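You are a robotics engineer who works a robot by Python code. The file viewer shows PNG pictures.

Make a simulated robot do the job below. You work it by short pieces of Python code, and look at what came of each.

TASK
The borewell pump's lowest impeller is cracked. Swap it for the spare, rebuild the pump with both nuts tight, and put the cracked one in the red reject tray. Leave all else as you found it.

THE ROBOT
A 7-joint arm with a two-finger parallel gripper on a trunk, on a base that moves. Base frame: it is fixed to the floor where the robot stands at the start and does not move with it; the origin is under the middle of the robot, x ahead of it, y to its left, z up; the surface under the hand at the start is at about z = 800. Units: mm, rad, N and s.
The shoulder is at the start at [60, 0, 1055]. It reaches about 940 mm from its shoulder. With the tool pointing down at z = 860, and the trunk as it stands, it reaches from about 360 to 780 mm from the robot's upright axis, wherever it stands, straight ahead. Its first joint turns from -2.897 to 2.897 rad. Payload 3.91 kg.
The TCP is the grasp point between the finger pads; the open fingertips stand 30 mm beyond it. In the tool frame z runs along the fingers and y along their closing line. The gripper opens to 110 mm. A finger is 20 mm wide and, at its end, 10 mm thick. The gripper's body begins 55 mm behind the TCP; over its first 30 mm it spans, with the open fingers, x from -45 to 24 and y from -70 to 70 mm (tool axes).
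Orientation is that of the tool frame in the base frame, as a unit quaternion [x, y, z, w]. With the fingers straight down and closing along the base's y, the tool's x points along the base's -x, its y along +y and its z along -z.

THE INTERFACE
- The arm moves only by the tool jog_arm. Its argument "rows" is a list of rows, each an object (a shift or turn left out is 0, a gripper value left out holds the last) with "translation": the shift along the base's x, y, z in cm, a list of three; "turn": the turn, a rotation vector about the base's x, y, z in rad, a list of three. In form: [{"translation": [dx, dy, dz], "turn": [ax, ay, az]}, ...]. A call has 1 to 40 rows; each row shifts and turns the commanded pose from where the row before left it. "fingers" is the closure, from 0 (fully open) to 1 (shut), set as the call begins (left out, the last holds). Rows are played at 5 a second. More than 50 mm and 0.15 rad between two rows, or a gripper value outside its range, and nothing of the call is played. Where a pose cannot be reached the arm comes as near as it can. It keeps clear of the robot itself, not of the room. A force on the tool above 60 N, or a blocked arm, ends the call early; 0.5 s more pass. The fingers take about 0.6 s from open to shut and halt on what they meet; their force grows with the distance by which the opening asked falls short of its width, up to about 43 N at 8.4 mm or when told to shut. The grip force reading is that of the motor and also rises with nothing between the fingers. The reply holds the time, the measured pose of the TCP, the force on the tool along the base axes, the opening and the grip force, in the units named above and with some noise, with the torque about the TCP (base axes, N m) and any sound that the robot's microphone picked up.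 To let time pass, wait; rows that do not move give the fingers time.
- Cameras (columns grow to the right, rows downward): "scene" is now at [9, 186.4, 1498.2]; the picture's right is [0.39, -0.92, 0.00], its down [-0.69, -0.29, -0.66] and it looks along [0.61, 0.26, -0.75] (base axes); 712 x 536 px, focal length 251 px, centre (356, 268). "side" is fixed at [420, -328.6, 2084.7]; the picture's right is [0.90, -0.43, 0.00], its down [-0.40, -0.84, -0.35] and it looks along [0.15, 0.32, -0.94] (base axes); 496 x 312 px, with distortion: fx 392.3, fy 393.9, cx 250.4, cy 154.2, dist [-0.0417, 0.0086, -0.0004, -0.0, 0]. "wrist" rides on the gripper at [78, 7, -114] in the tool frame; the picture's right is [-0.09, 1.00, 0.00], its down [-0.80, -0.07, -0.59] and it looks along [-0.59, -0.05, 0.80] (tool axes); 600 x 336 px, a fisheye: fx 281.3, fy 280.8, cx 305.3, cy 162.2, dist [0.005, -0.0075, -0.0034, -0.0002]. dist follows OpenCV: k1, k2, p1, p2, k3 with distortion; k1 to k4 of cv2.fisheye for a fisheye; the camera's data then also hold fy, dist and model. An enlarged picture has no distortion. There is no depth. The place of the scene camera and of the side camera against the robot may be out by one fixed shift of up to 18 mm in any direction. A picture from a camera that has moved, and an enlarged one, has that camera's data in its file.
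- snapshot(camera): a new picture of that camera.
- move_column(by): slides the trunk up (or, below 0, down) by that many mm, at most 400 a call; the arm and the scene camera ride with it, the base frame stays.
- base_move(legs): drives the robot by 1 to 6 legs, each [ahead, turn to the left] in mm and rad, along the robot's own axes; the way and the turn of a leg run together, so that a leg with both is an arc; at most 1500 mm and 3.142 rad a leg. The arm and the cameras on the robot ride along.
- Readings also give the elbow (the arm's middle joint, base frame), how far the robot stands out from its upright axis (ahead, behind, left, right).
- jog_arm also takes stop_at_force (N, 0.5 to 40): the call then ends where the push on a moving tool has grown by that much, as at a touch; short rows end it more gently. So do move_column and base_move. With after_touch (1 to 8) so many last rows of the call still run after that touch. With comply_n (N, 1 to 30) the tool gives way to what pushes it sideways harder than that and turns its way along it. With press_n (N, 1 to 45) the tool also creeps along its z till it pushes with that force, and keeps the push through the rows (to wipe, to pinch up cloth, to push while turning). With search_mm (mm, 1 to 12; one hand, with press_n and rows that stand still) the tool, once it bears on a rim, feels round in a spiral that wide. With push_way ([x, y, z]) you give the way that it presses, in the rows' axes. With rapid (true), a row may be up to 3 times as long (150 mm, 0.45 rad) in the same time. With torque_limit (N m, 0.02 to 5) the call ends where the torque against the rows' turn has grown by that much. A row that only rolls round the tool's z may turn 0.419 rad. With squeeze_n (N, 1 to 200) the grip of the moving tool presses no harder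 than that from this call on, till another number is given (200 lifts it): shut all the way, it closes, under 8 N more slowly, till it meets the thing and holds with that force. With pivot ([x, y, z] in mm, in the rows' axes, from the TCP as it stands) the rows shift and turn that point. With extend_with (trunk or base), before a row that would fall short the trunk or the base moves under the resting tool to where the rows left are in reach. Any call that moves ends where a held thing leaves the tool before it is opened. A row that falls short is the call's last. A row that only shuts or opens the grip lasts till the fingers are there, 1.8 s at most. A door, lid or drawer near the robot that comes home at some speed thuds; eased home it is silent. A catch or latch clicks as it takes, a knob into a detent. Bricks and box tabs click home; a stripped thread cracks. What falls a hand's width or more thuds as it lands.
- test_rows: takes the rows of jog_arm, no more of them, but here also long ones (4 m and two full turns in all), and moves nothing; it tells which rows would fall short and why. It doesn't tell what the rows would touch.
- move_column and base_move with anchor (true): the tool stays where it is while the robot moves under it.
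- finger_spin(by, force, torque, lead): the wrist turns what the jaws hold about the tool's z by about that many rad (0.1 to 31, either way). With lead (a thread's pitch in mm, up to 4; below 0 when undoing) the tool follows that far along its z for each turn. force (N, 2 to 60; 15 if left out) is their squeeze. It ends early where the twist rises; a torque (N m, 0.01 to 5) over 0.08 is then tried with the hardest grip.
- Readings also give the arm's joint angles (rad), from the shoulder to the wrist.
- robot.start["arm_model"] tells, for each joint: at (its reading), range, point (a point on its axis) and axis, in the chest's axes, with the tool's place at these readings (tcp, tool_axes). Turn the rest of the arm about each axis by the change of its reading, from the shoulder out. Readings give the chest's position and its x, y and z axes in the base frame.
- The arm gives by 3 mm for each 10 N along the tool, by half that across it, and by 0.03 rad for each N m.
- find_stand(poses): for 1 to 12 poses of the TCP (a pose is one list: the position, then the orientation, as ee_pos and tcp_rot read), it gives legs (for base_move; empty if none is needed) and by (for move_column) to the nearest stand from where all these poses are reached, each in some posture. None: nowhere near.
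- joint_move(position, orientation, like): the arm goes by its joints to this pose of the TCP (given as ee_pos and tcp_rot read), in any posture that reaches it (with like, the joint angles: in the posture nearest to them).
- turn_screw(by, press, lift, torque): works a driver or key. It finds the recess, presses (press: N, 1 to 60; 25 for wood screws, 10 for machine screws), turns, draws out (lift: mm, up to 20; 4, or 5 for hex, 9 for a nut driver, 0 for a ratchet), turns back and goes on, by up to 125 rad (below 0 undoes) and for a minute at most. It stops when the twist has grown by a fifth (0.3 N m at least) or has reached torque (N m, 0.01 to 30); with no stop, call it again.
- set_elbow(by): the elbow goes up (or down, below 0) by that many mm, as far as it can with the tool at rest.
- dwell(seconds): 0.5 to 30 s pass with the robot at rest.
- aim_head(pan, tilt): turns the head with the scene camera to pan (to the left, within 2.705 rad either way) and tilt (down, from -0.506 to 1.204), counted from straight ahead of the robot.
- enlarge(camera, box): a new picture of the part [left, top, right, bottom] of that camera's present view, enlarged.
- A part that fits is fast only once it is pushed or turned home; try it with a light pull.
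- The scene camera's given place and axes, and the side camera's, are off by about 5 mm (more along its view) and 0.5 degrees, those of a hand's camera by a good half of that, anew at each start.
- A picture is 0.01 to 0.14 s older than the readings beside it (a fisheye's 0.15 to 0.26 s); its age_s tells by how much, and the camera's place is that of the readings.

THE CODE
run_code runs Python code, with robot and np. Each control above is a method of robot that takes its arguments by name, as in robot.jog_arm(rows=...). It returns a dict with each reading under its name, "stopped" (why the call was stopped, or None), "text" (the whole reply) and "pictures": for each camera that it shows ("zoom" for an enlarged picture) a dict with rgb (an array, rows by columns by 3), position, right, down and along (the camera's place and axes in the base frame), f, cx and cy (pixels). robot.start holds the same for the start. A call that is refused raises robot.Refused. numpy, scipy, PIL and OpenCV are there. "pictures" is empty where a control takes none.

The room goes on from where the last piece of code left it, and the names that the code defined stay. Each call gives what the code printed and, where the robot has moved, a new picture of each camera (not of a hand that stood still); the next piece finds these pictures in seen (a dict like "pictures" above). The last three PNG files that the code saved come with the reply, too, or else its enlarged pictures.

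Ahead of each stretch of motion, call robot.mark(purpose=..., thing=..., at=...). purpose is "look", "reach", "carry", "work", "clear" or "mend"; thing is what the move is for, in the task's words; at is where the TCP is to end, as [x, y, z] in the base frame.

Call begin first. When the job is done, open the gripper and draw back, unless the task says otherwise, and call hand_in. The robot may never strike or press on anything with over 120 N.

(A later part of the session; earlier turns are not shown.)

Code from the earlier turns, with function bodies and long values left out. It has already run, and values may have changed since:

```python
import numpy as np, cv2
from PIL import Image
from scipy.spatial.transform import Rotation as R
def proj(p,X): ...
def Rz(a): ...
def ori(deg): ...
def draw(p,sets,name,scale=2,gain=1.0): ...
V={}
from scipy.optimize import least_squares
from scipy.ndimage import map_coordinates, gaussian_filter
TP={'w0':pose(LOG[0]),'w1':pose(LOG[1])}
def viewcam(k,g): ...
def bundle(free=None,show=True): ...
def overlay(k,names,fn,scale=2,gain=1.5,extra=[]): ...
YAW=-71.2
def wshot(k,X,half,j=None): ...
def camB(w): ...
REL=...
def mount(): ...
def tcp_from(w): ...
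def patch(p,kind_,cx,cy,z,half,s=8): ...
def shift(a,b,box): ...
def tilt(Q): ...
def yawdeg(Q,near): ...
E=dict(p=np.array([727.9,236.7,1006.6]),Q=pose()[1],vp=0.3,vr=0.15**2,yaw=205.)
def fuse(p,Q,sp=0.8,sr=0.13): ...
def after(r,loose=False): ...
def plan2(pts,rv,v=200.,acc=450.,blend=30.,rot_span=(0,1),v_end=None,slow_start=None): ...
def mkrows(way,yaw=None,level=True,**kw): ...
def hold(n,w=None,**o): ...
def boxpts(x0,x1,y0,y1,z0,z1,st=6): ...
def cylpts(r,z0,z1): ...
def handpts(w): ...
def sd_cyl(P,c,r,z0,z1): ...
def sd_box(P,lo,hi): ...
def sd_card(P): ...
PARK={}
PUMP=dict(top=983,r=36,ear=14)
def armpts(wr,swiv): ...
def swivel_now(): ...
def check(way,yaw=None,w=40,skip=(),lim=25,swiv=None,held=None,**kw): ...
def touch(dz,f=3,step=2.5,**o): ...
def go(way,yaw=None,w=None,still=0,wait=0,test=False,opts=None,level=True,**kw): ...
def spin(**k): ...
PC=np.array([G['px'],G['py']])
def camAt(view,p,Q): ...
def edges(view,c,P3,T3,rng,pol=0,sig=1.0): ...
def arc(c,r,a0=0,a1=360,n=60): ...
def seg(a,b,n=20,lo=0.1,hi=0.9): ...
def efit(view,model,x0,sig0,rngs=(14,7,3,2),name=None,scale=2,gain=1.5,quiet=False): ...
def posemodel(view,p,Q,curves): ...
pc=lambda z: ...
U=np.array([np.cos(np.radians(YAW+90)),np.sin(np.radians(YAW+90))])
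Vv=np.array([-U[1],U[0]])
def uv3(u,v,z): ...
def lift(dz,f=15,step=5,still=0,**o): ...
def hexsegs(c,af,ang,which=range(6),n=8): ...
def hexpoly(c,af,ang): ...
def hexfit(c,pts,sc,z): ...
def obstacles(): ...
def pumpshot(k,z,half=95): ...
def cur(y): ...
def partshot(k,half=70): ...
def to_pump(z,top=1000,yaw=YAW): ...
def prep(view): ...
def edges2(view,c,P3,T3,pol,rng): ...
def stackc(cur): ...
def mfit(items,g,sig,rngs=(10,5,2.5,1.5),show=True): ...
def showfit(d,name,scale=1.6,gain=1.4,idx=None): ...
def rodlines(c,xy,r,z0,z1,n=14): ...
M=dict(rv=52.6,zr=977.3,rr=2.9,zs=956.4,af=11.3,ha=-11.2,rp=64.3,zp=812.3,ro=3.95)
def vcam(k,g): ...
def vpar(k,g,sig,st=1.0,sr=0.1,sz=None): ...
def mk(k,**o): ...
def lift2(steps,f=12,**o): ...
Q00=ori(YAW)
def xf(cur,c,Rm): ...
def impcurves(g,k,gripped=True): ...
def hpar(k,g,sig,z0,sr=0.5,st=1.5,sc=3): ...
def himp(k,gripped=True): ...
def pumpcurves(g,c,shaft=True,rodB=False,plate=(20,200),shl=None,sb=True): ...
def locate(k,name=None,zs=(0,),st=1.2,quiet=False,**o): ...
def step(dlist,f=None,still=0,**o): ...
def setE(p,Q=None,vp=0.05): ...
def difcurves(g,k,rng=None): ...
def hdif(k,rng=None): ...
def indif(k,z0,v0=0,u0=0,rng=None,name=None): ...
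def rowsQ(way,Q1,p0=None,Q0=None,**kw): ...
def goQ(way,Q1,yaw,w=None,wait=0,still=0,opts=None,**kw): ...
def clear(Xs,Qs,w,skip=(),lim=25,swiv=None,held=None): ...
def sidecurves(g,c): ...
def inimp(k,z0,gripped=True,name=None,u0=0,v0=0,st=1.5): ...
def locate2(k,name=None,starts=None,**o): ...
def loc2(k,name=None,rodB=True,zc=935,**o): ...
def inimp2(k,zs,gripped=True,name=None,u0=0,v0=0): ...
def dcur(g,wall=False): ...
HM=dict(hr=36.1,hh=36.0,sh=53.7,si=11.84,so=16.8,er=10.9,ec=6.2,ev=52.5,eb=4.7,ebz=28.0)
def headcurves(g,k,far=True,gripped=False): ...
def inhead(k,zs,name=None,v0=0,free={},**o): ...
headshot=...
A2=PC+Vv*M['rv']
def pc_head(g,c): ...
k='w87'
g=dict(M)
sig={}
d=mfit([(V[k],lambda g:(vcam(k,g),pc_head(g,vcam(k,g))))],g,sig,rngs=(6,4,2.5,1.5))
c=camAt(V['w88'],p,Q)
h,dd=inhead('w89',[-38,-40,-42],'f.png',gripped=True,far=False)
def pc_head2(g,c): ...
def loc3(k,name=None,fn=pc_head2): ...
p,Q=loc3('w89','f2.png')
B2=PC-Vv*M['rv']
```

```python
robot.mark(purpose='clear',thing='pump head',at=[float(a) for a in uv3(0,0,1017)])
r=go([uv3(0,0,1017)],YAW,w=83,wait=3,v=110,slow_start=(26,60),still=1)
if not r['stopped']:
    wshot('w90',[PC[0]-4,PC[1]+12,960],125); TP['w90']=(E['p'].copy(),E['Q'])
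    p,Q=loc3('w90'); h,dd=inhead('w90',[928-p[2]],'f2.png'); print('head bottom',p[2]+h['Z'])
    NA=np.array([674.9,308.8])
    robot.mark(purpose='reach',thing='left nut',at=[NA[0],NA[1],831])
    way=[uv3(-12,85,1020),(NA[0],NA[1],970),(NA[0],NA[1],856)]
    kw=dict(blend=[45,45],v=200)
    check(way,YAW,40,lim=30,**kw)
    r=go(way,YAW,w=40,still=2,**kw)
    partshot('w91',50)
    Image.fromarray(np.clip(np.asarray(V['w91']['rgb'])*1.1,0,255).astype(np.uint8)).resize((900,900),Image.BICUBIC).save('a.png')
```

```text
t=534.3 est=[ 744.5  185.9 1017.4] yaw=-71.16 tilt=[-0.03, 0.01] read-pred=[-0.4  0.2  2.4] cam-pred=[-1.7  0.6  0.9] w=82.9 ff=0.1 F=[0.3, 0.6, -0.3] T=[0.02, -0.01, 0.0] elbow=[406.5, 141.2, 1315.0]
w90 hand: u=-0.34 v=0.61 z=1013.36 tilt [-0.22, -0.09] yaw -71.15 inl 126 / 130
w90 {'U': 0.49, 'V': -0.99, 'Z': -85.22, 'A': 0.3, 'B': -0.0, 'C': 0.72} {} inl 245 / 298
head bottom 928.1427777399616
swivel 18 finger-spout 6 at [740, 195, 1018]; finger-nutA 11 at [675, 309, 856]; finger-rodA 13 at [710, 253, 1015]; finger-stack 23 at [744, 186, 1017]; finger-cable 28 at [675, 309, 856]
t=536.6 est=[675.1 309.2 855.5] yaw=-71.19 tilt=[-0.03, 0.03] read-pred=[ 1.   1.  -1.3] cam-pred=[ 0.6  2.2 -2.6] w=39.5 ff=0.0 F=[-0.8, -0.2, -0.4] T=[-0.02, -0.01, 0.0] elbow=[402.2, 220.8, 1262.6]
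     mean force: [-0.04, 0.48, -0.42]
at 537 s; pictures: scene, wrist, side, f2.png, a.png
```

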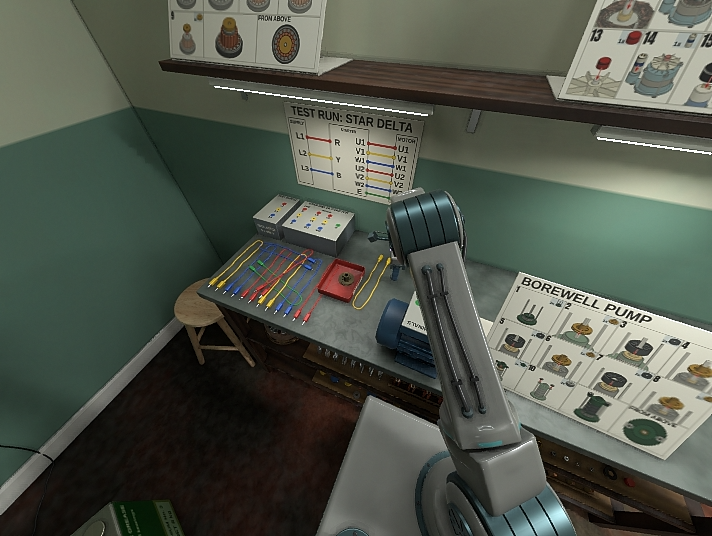

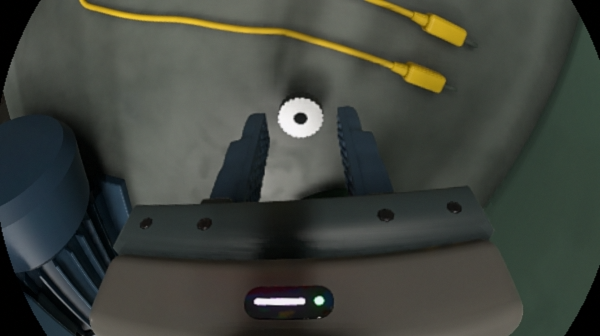

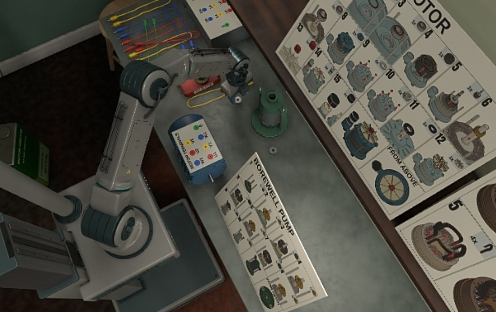

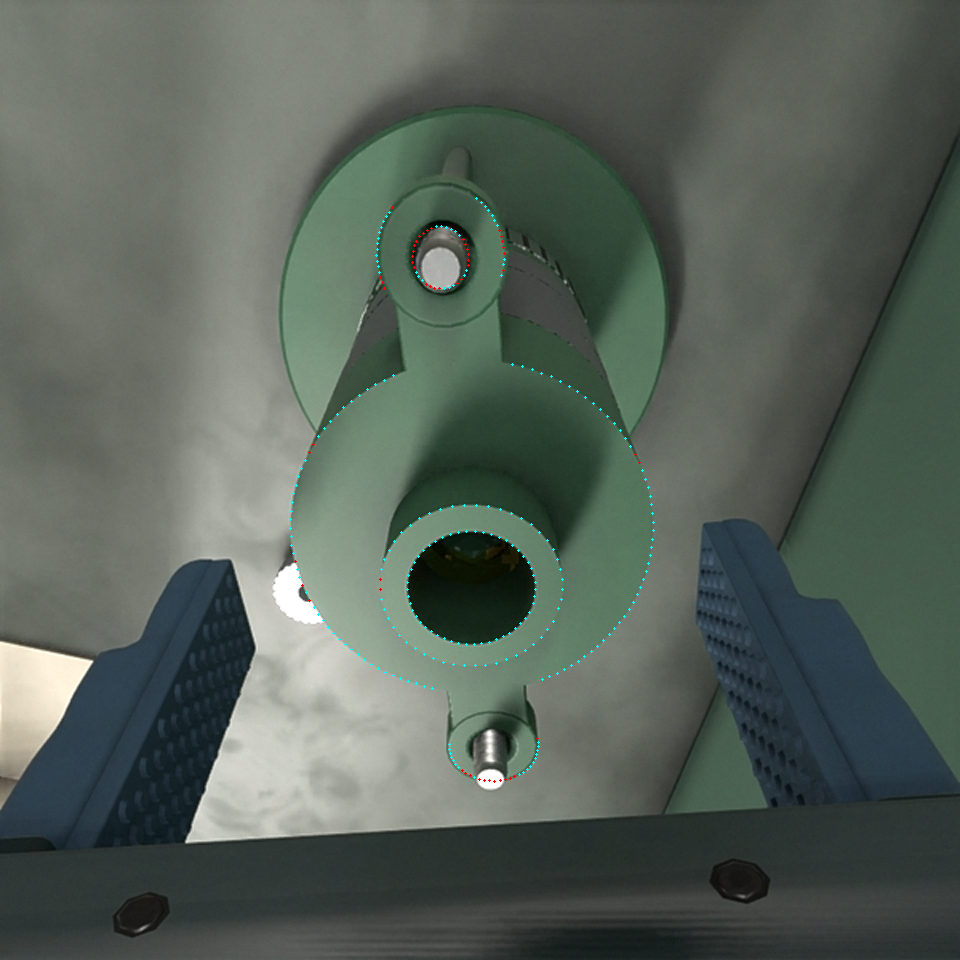

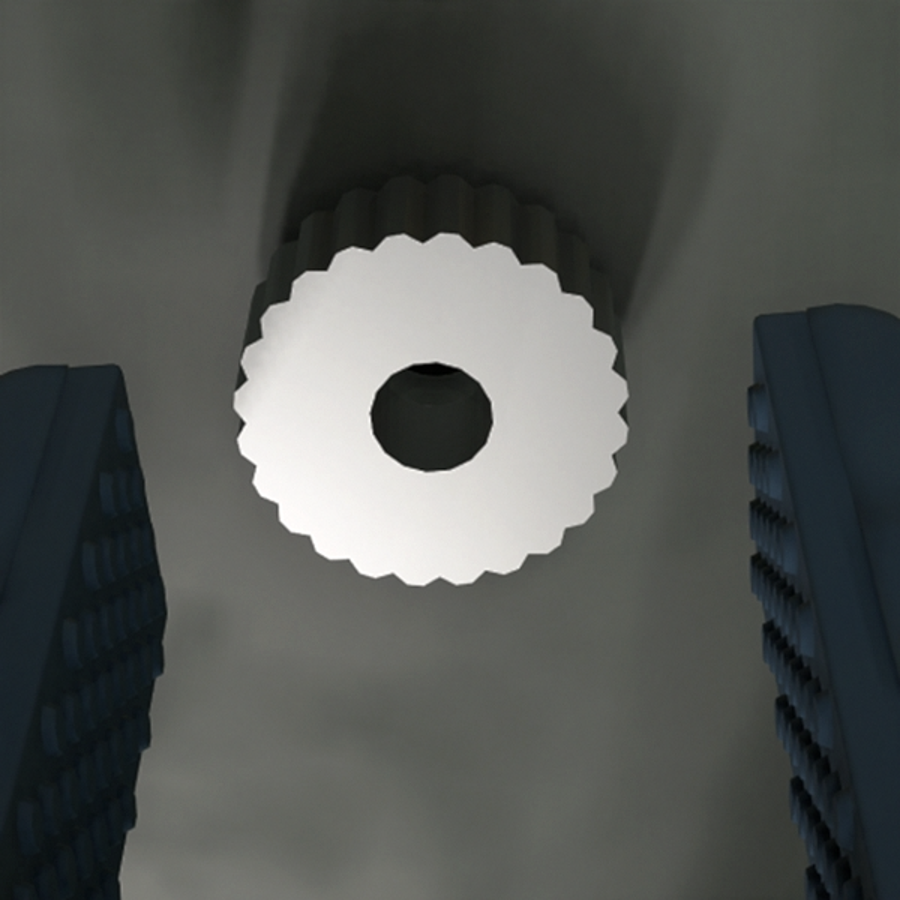

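```python
def backproj(c,uv,z):
    # pinhole zoom picture
    d=np.asarray(c['along'])[None,:]+((uv[:,0]-c['cx'])/c['f'])[:,None]*np.asarray(c['right'])+((uv[:,1]-c['cy'])/c.get('fy',c['f']))[:,None]*np.asarray(c['down'])
    P=np.asarray(c['position']); return P+d*((z-P[2])/d[:,2])[:,None]
c=camAt(V['w91'],np.zeros(3),Q00); print(c.keys())
t=np.array([[3,2,-41.]]); print(backproj(c,proj(c,t),-41))
im=np.asarray(V['w91']['rgb']).astype(float).mean(2); big=cv2.resize(im,None,fx=4,fy=4,interpolation=cv2.INTER_CUBIC)
cs,hi=cv2.findContours((big>125).astype(np.uint8),cv2.RETR_CCOMP,cv2.CHAIN_APPROX_NONE); cs=sorted(cs,key=len)[::-1][:2]
for z in (-41.3,):
  for cc in cs:
    uv=(cc[:,0,:]+0.5)/4; P=backproj(c,uv,z); uvp=np.c_[P[:,:2]@U,P[:,:2]@Vv]
    s=least_squares(lambda x:np.linalg.norm(uvp-x[:2],axis=1)-x[2],[0,0,10]).x; rr=np.linalg.norm(uvp-s[:2],axis=1); th=np.arctan2(*(uvp-s[:2]).T[::-1])
    amp=[abs(np.mean((rr-s[2])*np.exp(1j*n*th)))*2 for n in range(2,40)]
    print(z,np.round(s,2).tolist(),np.percentile(rr,[2,50,98]).round(2).tolist(),np.argmax(amp)+2,round(max(amp),2))
```

```text
dict_keys(['position', 'right', 'down', 'along', 'f', 'cx', 'cy', 'age_s', 'rgb'])
[[  3.   2. -41.]]
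-41.3 [-1.41, -2.09, 13.64] [13.16, 13.68, 13.95] 24 0.35
-41.3 [-1.39, -2.05, 4.32] [4.28, 4.32, 4.38] 16 0.03
at 537 s; pictures: none, as the robot has not moved
```

```python
def innut(k,ztop,thr=None,name=None):
    c=camAt(V[k],np.zeros(3),Q00)
    best=None
    for u0,v0 in ((0,0),(0,1.2),(0,-1.2),(1.2,0),(-1.2,0)):
        g=dict(u=u0,v=v0); sig=dict(u=3,v=3)
        d=mfit([(V[k],lambda g:(c,[arc(np.r_[g['u']*U+g['v']*Vv,ztop],4.31,0,350,48)]))],g,sig,rngs=(14,8,4,2),show=False); n=int(d['_pts'][0][2].sum())
        if best is None or n>best[0]: best=(n,d)
    n,d=best; C_=np.r_[d['u']*U+d['v']*Vv,ztop]
    if name: draw(c,[(arc(C_,4.31)[0],(255,0,0)),(arc(C_,14.0)[0],(255,0,0)),(arc(C_-[0,0,9.6],14.0,YAW+120,YAW+240)[0],(0,255,255))],name,1.5,1.2)
    print(k,'nut U=%.2f V=%.2f inl %d'%(d['u'],d['v'],n)); return d['u'],d['v']
d3=np.r_[-1.35*U-2.07*Vv,0]
r=go([E['p']+d3+[0,0,-9],E['p']+d3+[0,0,-22.8]],YAW,v=70,blend=5)
if not r['stopped']:
    r=hold(3,w=0)
    partshot('w92',50); nu=innut('w92',-18.5,name='f.png')
```

```text
t=537.7 est=[674.5 306.9 832.9] yaw=-71.19 tilt=[-0.05, 0.04] read-pred=[0.6 0.6 1.4] cam-pred=[-0.5  0.2  0.1] w=39.5 ff=0.0 F=[-0.1, -0.7, -0.3] T=[0.02, 0.03, -0.01] elbow=[408.8, 220.4, 1252.4]
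t=538.6 est=[674.5 307.  832.8] yaw=-71.18 tilt=[0.02, 0.12] read-pred=[0.6 0.5 0.9] cam-pred=[-0.9 -0.  -1.6] w=26.5 ff=42.7 F=[-0.4, 0.0, 0.3] T=[0.0, 0.01, 0.01] elbow=[410.7, 220.9, 1252.9]
     mean force: [0.15, -0.21, 0.26]
w92 nut U=0.09 V=1.05 inl 28
at 539 s; pictures: scene, wrist, side, f.png
```

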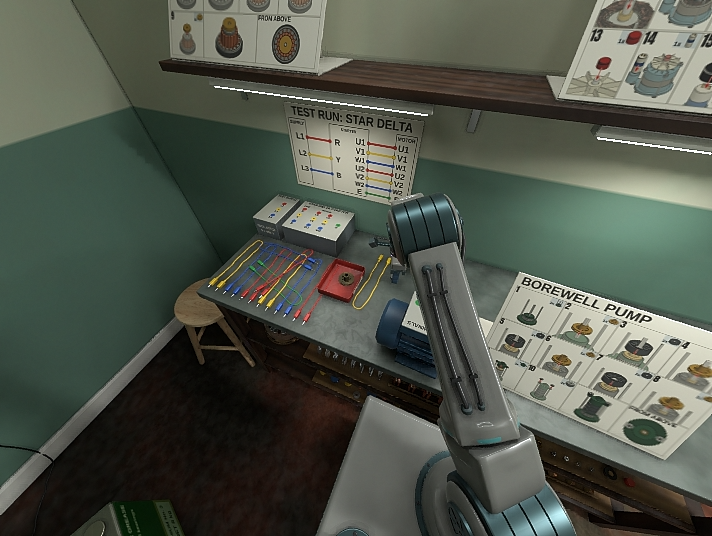

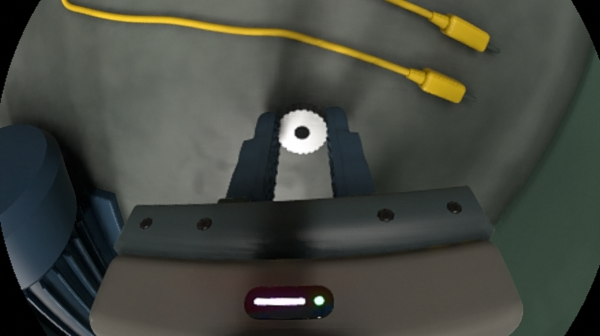

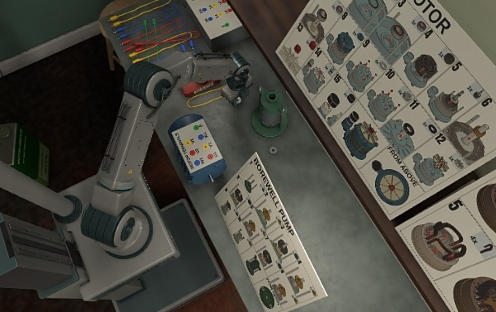

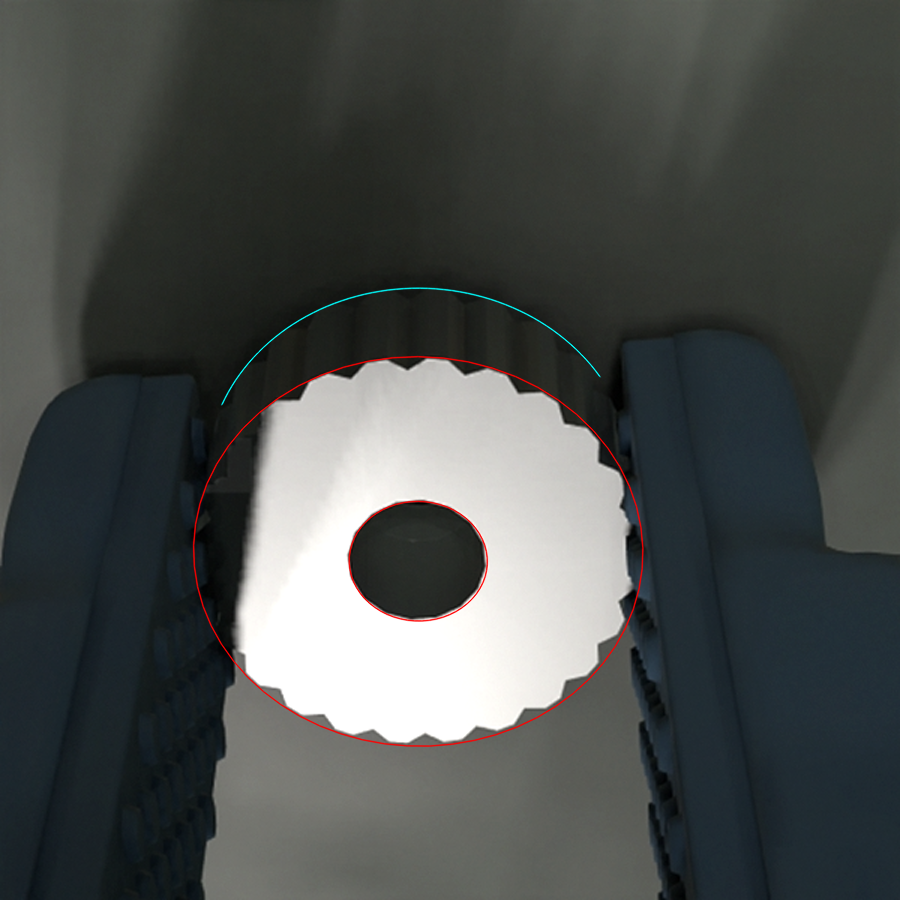

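```python
def nutfit(k,z0,thr=None):
    c=camAt(V[k],np.zeros(3),Q00)
    im=np.asarray(V[k]['rgb']).astype(float).mean(2); big=cv2.resize(im,None,fx=4,fy=4,interpolation=cv2.INTER_CUBIC)
    u0,v0=innut(k,z0); C_=np.r_[u0*U+v0*Vv,z0]
    out={}
    def radial(r0,r1,angs,sign):
        pts=[]
        for a in angs:
            dvec=np.r_[np.cos(a)*U+np.sin(a)*Vv,0]; rs=np.arange(r0,r1,0.02); uv=proj(c,C_+rs[:,None]*dvec)
            pr=map_coordinates(im,[uv[:,1]-0.5,uv[:,0]-0.5],order=1); gd=gaussian_filter(np.gradient(pr),4)*sign; i=gd.argmax()
            if gd[i]>0.25: pts.append(uv[i])
        return np.array(pts)
    ko=radial(12.2,15.2,np.radians(np.r_[np.arange(45,135,0.5),np.arange(225,315,0.5)]),-1); ho=radial(3.3,5.3,np.radians(np.arange(0,360,3)),1)
    def res(x,z=None):
        z=x[2] if z is None else z
        o=[]
        for pts,r_ in ((ko,NR[0]),(ho,NR[1])):
            P=backproj(c,pts,z); o.append(np.linalg.norm(np.c_[P[:,:2]@U-x[0],P[:,:2]@Vv-x[1]],axis=1)-r_)
        return np.concatenate(o)
    s=least_squares(res,[u0,v0,z0]); rr=res(s.x); print(k,'U,V,Ztop',np.round(s.x,2).tolist(),'n',len(ko),len(ho),'mean res',round(rr[:len(ko)].mean(),3),round(rr[len(ko):].mean(),3))
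    return s.x
NR=[13.62,4.33]
nutfit('w91',-41.3); nutfit('w92',-19.5)
```

```text
w91 nut U=-1.39 V=-2.06 inl 44
w91 U,V,Ztop [-1.38, -1.9, -41.0] n 360 120 mean res -0.0 -0.044
w92 nut U=-0.00 V=0.50 inl 48
w92 U,V,Ztop [0.05, 0.62, -19.26] n 360 120 mean res -0.003 -0.039
at 539 s; pictures: none, as the robot has not moved
```

```python
PARK.pop('nutA',None); p=E['p']
way=[(p[0],p[1],960),uv3(-8,88,1021),uv3(-0.1,51.45,1022),uv3(-0.1,51.45,1015.5)]
kw=dict(blend=[50,25,5],v=160,acc=350,slow_start=(8,35),v_end=(16,45))
check(way,YAW,27,lim=35,held=(14,4.5,15),**kw)
robot.mark(purpose='carry',thing='left nut',at=[float(a) for a in uv3(-0.1,51.45,1004)])
r=go(way,YAW,still=3,**kw)
if not r['stopped']:
    partshot('w93',50); nutfit('w93',-19.5)
    wshot('w94',E['p']+E['Q'].apply([-5,0,50]),100); TP['w94']=(E['p'].copy(),E['Q'])
    Image.fromarray(np.clip(np.asarray(V['w94']['rgb'])*1.3,0,255).astype(np.uint8)).resize((1000,1000),Image.BICUBIC).save('a.png')
```

```text
swivel 16 held-rodA 10 at [728, 235, 1016]; finger-rodA 12 at [728, 235, 1016]; held-stack 17 at [728, 235, 1016]; held-spout 20 at [728, 235, 1016]; finger-stack 23 at [728, 235, 1016]; finger-spout 27 at [728, 235, 1016]; finger-cable 28 at [674, 307, 833]; held-cable 31 at [674, 307, 838]
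t=541.7 est=[ 727.8  234.4 1015.7] yaw=-71.18 tilt=[0.02, -0.07] read-pred=[-0.9 -0.4  1.6] cam-pred=[-0.7 -0.2 -0.4] w=26.5 ff=42.6 F=[-0.2, -0.7, -0.6] T=[-0.03, 0.06, 0.03] elbow=[396.9, 160.9, 1313.5]
     mean force: [-0.22, 0.05, -0.65]
w93 nut U=0.02 V=0.45 inl 48
w93 U,V,Ztop [0.08, 0.69, -19.02] n 358 120 mean res -0.008 -0.04
at 542 s; pictures: scene, wrist, side, a.png
```

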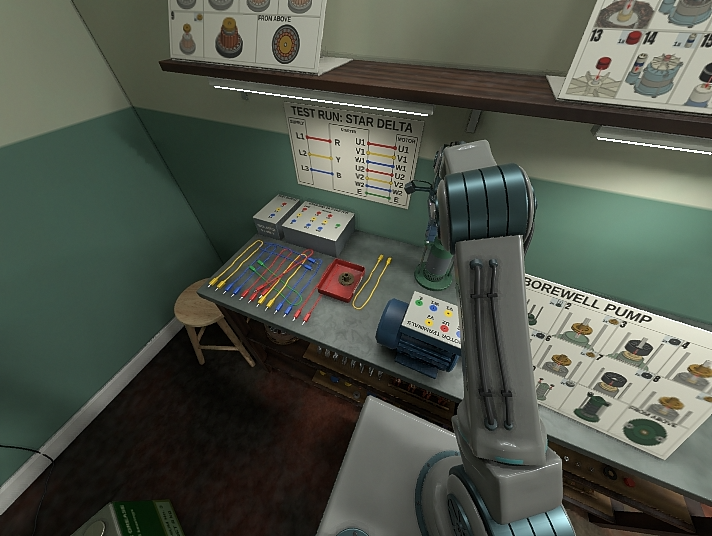

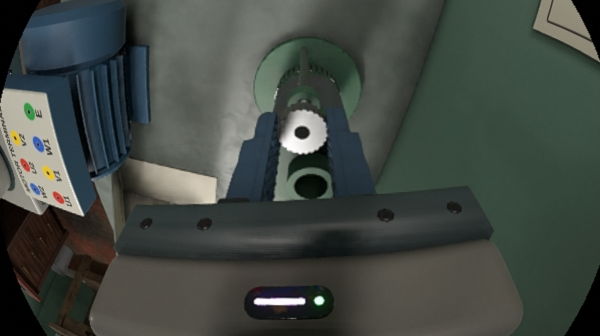

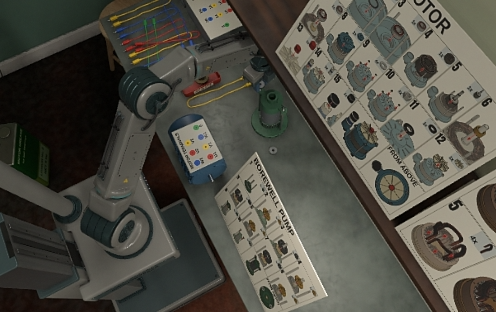

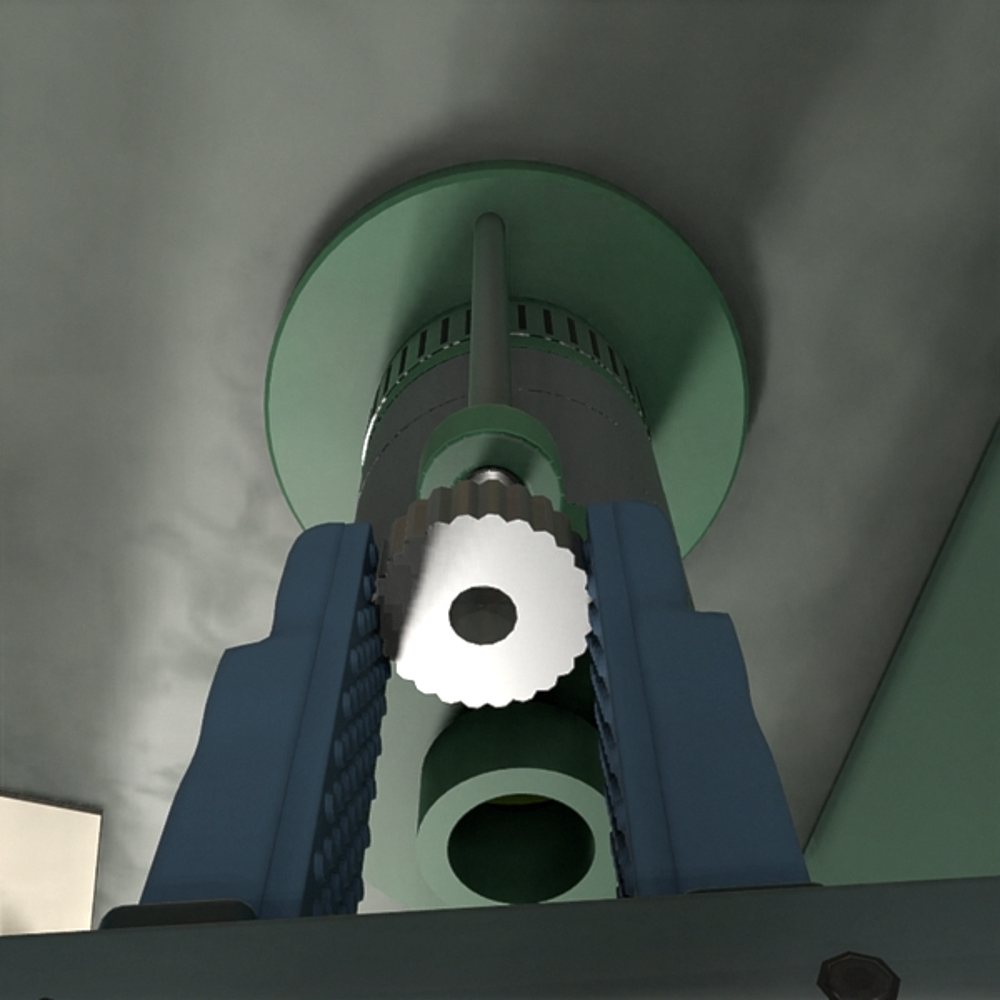

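```python
SPC=PC+0.1*U-0.5*Vv
def pc_nutA(g,c):
    a0=YAW+180
    return [arc((*PC,g['zp']),g['rp'],a0-95,a0+95,90)+(1,)]+rodlines(c,A2,g['ro'],822,925,16)+[arc((*SPC,982.0),HM['si'],a0-140,a0+140,50),arc((*SPC,982.0),HM['so'],a0-50,a0+70,30)]
p,Q=loc3('w94','f.png',fn=pc_nutA)
```

```text
w94 hand: u=-1.40 v=51.10 z=1015.31 tilt [-0.06, -0.47] yaw -71.31 inl 177 / 202
at 542 s; pictures: f.png
```

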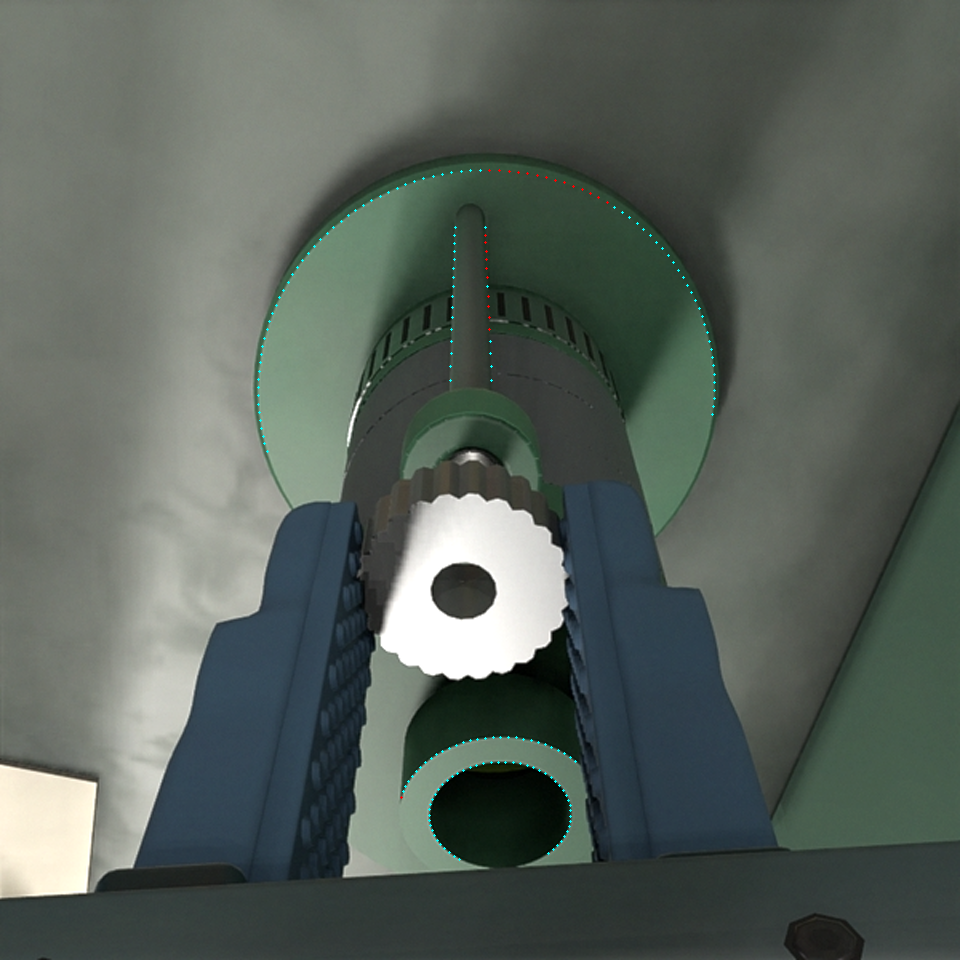

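```python
setE(p,vp=0.05)
r=step([(1.0,0.45,-1.0),(0,0,-1.5)]+[(0,0,-1.5)]*4+[(0,0,-1.0)]*6,f=3,still=2)
partshot('w95',50); nutfit('w95',-19.5)
wshot('w96',E['p']+E['Q'].apply([-5,0,50]),100); TP['w96']=(E['p'].copy(),E['Q'])
p,Q=loc3('w96','f.png',fn=pc_nutA)
```

```text
t=543.8 est=[ 728.7  235.4 1007.6] yaw=-71.16 tilt=[0.11, -0.24] read-pred=[0.9 1.2 7.9] cam-pred=[1.1 0.5 5.7] w=26.5 ff=43.3 F=[0.7, -0.1, -1.2] T=[-0.02, 0.01, 0.01] elbow=[397.3, 160.4, 1313.0]
     stopped in row 8: the force on the tool changed by as much as was asked; the commanded pose now lies on the row's line, as far along as the tool got
w95 nut U=0.02 V=0.45 inl 48
w95 U,V,Ztop [0.08, 0.62, -19.14] n 359 120 mean res -0.007 -0.034
w96 hand: u=0.29 v=51.18 z=1006.81 tilt [-0.02, -0.4] yaw -71.30 inl 158 / 202
at 544 s; pictures: scene, wrist, side, f.png
```

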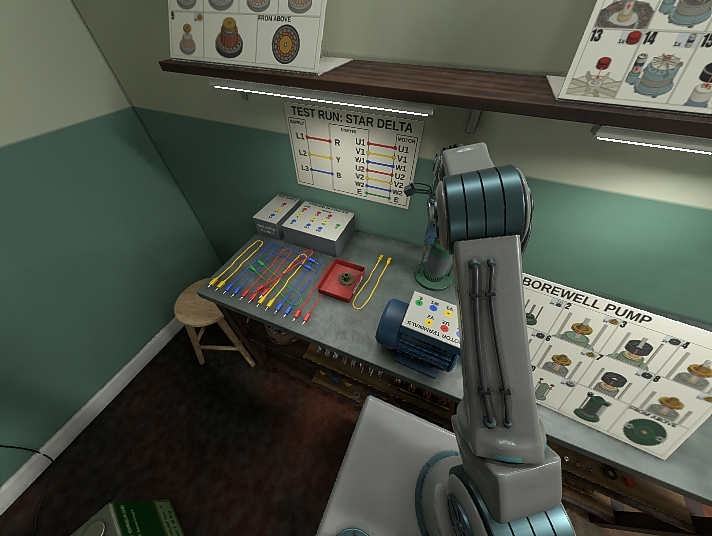

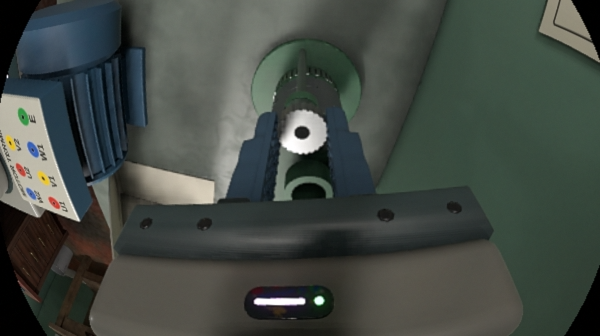

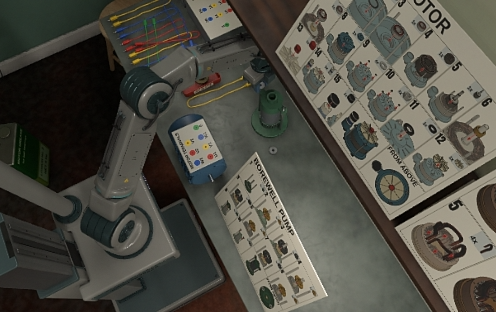

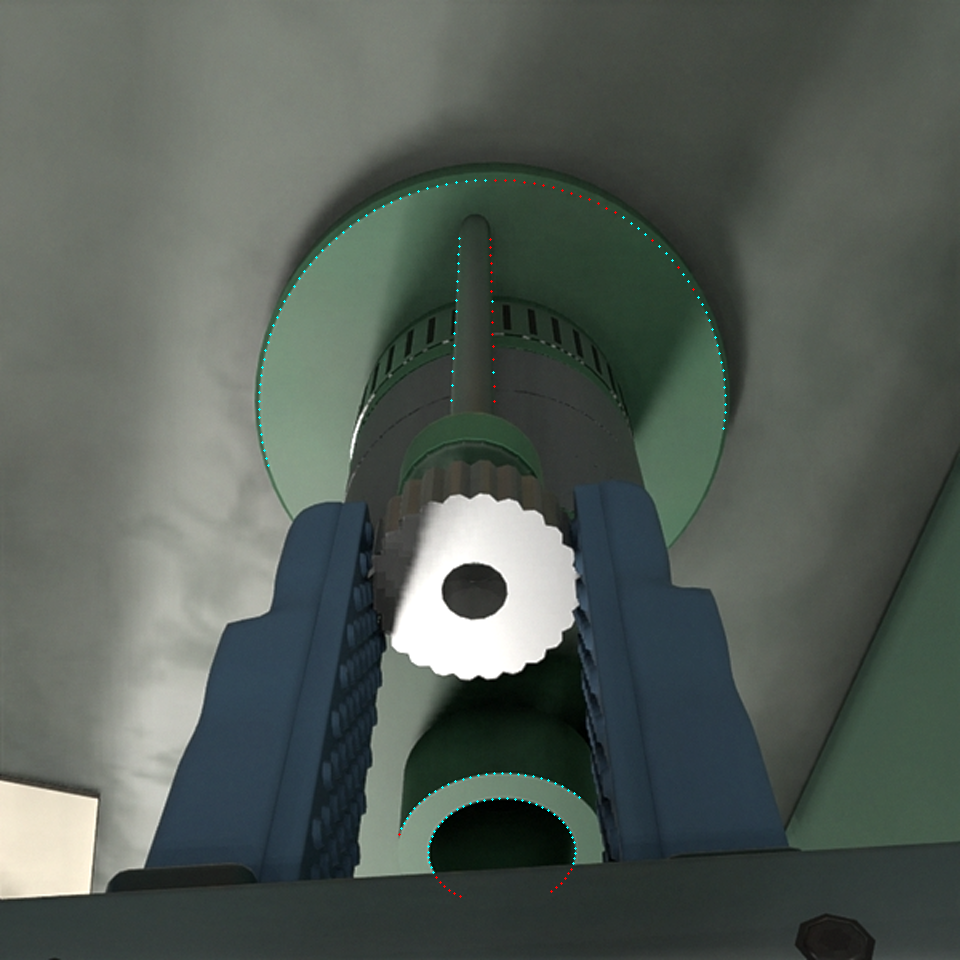

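```python
setE(p,vp=0.05)
print(r['joint angles'], r['text'].split('\n')[8])
robot.mark(purpose='work',thing='left nut',at=[float(a) for a in uv3(0,51.6,998.6)])
zt=E['Q'].apply([0,0,1.])
rows=[{'translation':[0,0,0]}]*2+[{'translation':[0,0,0],'turn':[0,0,-a]} for a in (0.2,0.3,0.35,0.35,0.22)]
r=robot.jog_arm(rows=rows,press_n=4,torque_limit=0.2)
E['Q']=Rz(-1.42)*E['Q']; E['yaw']-=np.degrees(1.42); after(r,loose=True); print(r['joint angles'])
```

```text
[-0.593, 0.742, -0.443, 1.281, 0.319, 1.182, 1.422] elbow: [397.3, 160.4, 1313.0]
t=545.6 est=[ 726.4  235.1 1002.4] yaw=-152.41 tilt=[0.13, 0.2] read-pred=[-2.7  0.6 -4.2] cam-pred=[-1.6  0.8 -4.6] w=26.5 ff=43.0 F=[-7.6, -0.5, 3.9] T=[0.18, 0.11, -0.01] elbow=[387.9, 198.8, 1292.0]
[-0.742, 0.822, -0.728, 1.283, 0.545, 1.239, 2.707]
at 546 s; pictures: scene, wrist, side
```

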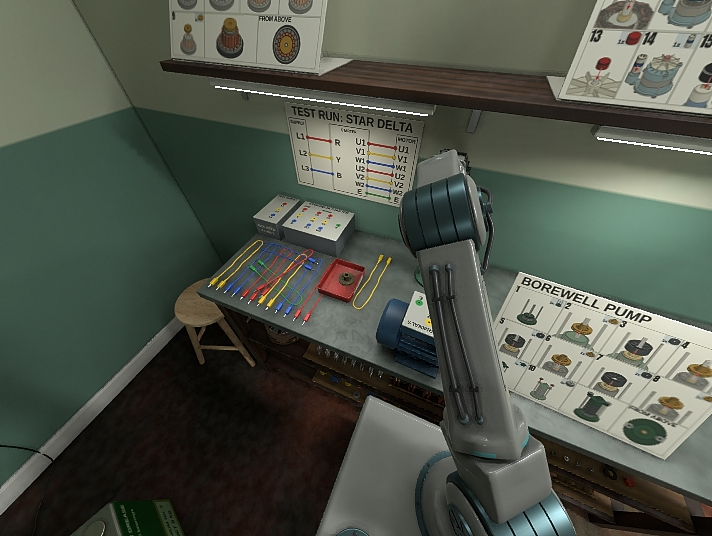

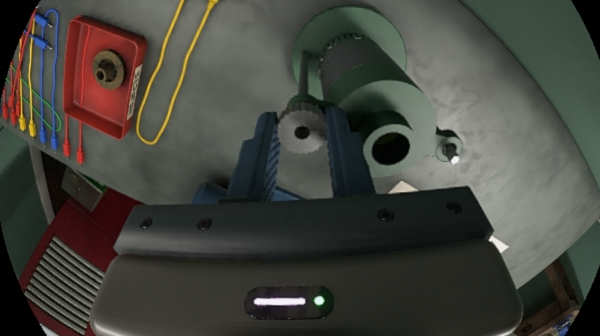

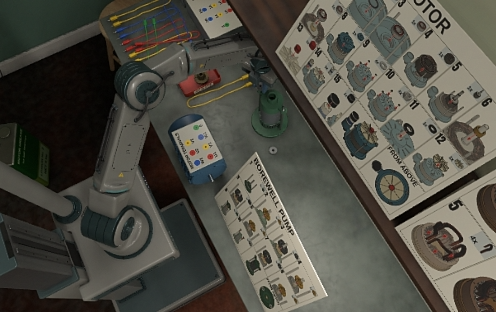

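```python
rows=[{'translation':[-0.07,0.016,0]}]
r=robot.jog_arm(rows=rows); E['p']=E['p']+[-0.3,0,0]; after(r)
partshot('w97',50); nutfit('w97',-19.5)
r=robot.finger_spin(by=17,force=15,lead=1.25); print(r['text'])
E['yaw']=yawdeg(R.from_quat(r['tcp_rot']),-71+np.degrees(1.4-r['joint angles'][6])); after(r,loose=True)
partshot('w98',60)
Image.fromarray(np.clip(np.asarray(V['w98']['rgb'])*1.3,0,255).astype(np.uint8)).resize((900,900),Image.BICUBIC).save('a.png')
```

```text
t=545.8 est=[ 726.2  235.1 1002.4] yaw=-152.42 tilt=[0.13, 0.2] read-pred=[-0.3 -0.1  0.2] cam-pred=[ 0.8  0.1 -0.2] w=26.5 ff=43.1 F=[-6.1, 0.4, 3.8] T=[0.11, 0.1, 0.03] elbow=[387.9, 198.8, 1292.0]
w97 nut U=0.01 V=0.40 inl 47
w97 U,V,Ztop [-0.01, 0.74, -19.01] n 343 120 mean res -0.004 -0.056
t: 609.9
ee_pos: [729.2, 236.3, 999.6]
tcp_rot: [0.398, 0.917, -0.006, 0.0]
ft_force: [-0.3, 0.5, 0.3]
mean force: [-0.27, -0.23, 0.1]
ft_torque: [-0.01, -0.05, -0.02]
gripper_width: 41.7
finger_force: 0.2
joint angles: [-0.45, 0.728, -0.187, 1.278, 0.126, 1.155, 1.126]
elbow: [411.2, 134.4, 1311.8]
trunk travel left (down, up): [-500.0, 110.0]
robot x, y, heading: [100.7, 1.4, 0.05]
stands out: [696.0, 253.0, 294.0, 258.0]
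chest position: [102.0, 2.4, 1054.1]
chest axes: [[0.9988, 0.0488, -0.0001], [-0.0488, 0.9988, -0.0002], [0.0001, 0.0002, 1.0]]
head pan, tilt: [0.4, 0.843]
fingers rolled: 17.0
strokes: 7
t=609.9 est=[728.7 236.6 999.4] yaw=-46.94 tilt=[-0.63, 0.24] read-pred=[ 3.   1.2 -2.8] cam-pred=[ 2.   1.9 -3.3] w=41.7 ff=0.2 F=[-0.3, 0.5, 0.3] T=[-0.01, -0.05, -0.02] elbow=[411.2, 134.4, 1311.8]
     mean force: [-0.27, -0.23, 0.1] | fingers rolled: 17.0 | strokes: 7
at 610 s; pictures: scene, wrist, side, a.png
```

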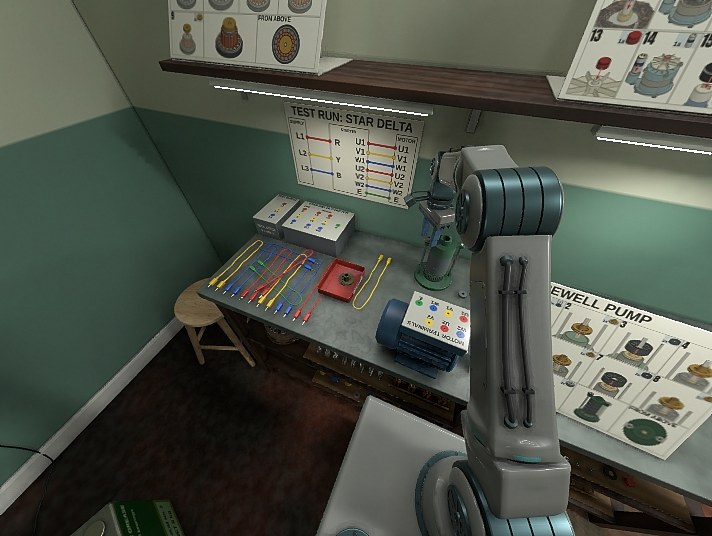

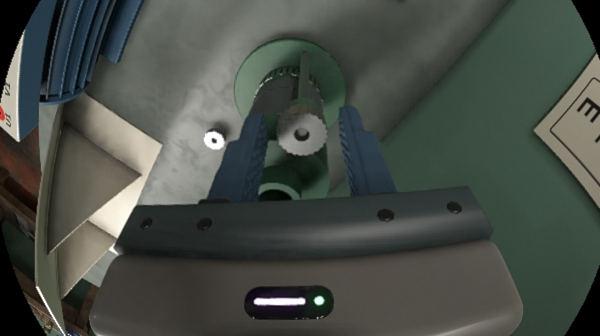

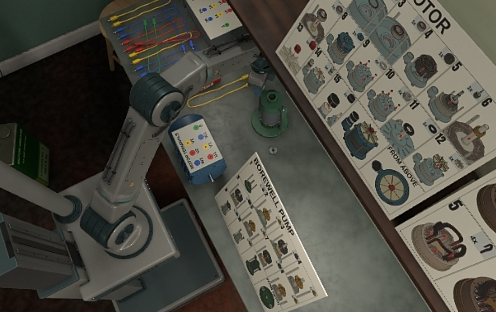

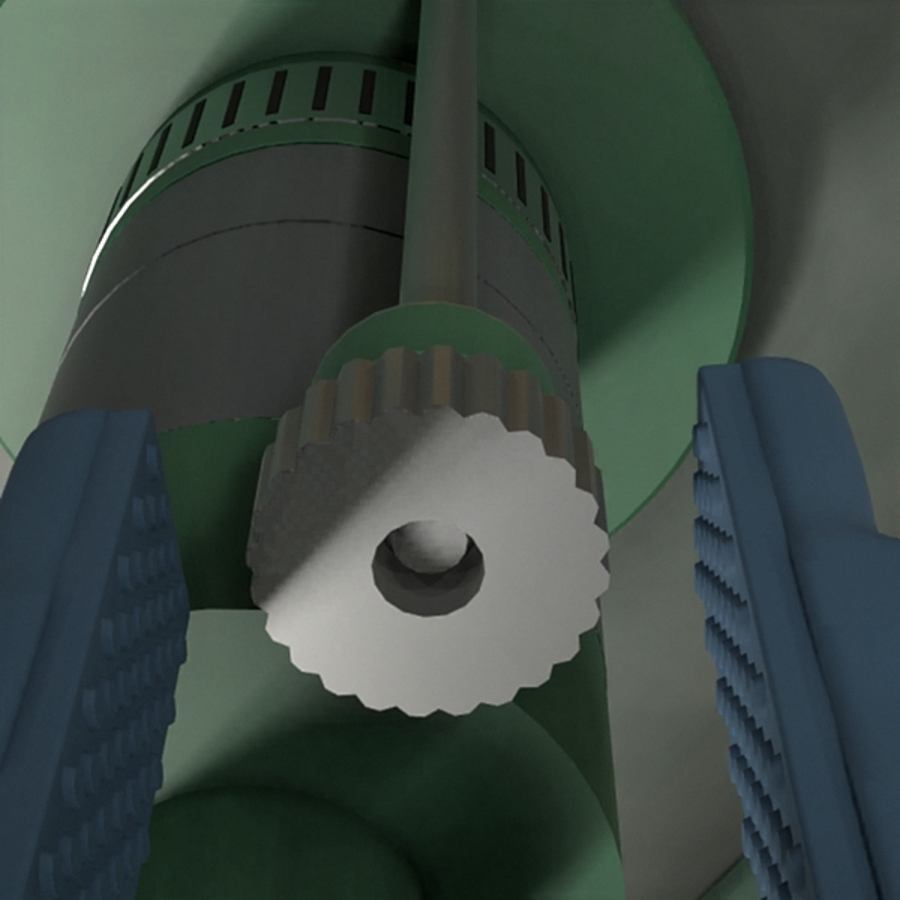

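```python
def nutdepth(k,z0,name=None,gaps=(1,2.5,4,5.5)):
    c=camAt(V[k],np.zeros(3),Q00); best=None
    u0,v0=innut(k,z0)
    for gp in gaps:
        g=dict(u=u0,v=v0,z=z0,gap=gp); sig=dict(u=1,v=1,z=1.0,gap=2)
        fn=lambda g:(c,[arc(np.r_[g['u']*U+g['v']*Vv,g['z']],4.31,0,350,48),arc(np.r_[g['u']*U+g['v']*Vv,g['z']-g['gap']],2.89,YAW-100,YAW+100,30)])
        d=mfit([(V[k],fn)],g,sig,rngs=(6,4,2),show=False); n=int(d['_pts'][0][2].sum())
        if best is None or n>best[0]: best=(n,d)
    n,d=best
    if name: showfit(d,name,1.5,1.4)
    print(k,{a:round(float(d[a]),2) for a in ('u','v','z','gap')},'inl',n); return d
partshot('w99',45)
d=nutdepth('w99',-18.5,'f.png'); nutfit('w99',-18.5)
# the same measure in the pictures taken before the nuts were undone
for k in ('w3','w3b','w4','w7'): 
    if k in V: print(k,V[k]['rgb'].shape,np.round(TP[k][0],1) if k in TP else None)
```

```text
w99 nut U=-0.20 V=-0.20 inl 37
w99 {'u': -0.24, 'v': -0.57, 'z': -19.1, 'gap': 4.13} inl 67
w99 nut U=-0.20 V=-0.20 inl 37
w99 U,V,Ztop [-0.31, -0.26, -18.62] n 348 116 mean res -0.008 -0.05
w3 (600, 600, 3) [727.7 237.4 996.8]
w3b (600, 600, 3) [727.7 237.4 996.8]
w4 (600, 600, 3) [ 727.4  236.8 1002.2]
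w7 (600, 600, 3) [762.5 136.8 998.3]
at 610 s; pictures: f.png
```

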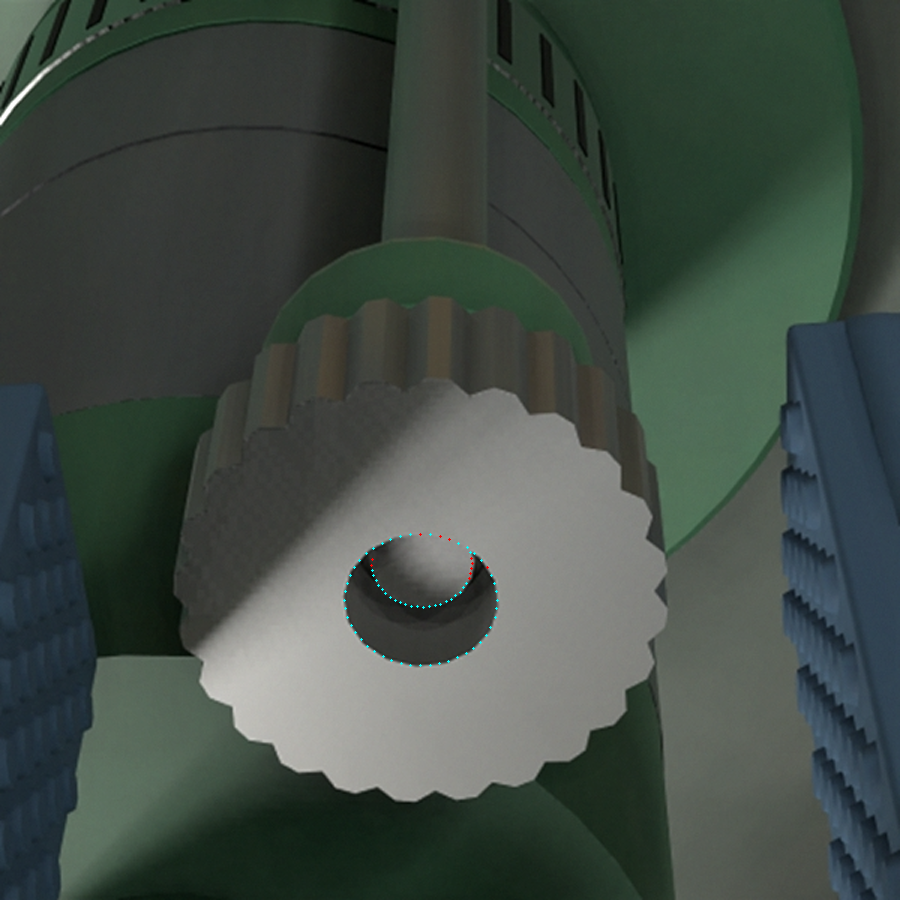

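```python
for k,fn in (('w3b','a.png'),('w7','b.png')):
    try: d0=nutdepth(k,-18.5,fn)
    except Exception as e: print(k,e)
```

```text
w3b nut U=0.05 V=-1.89 inl 43
w3b {'u': 0.05, 'v': -1.89, 'z': -18.5, 'gap': 3.82} inl 71
w7 nut U=-0.51 V=0.68 inl 30
w7 {'u': -0.55, 'v': 0.18, 'z': -19.3, 'gap': 2.43} inl 67
at 610 s; pictures: a.png, b.png
```

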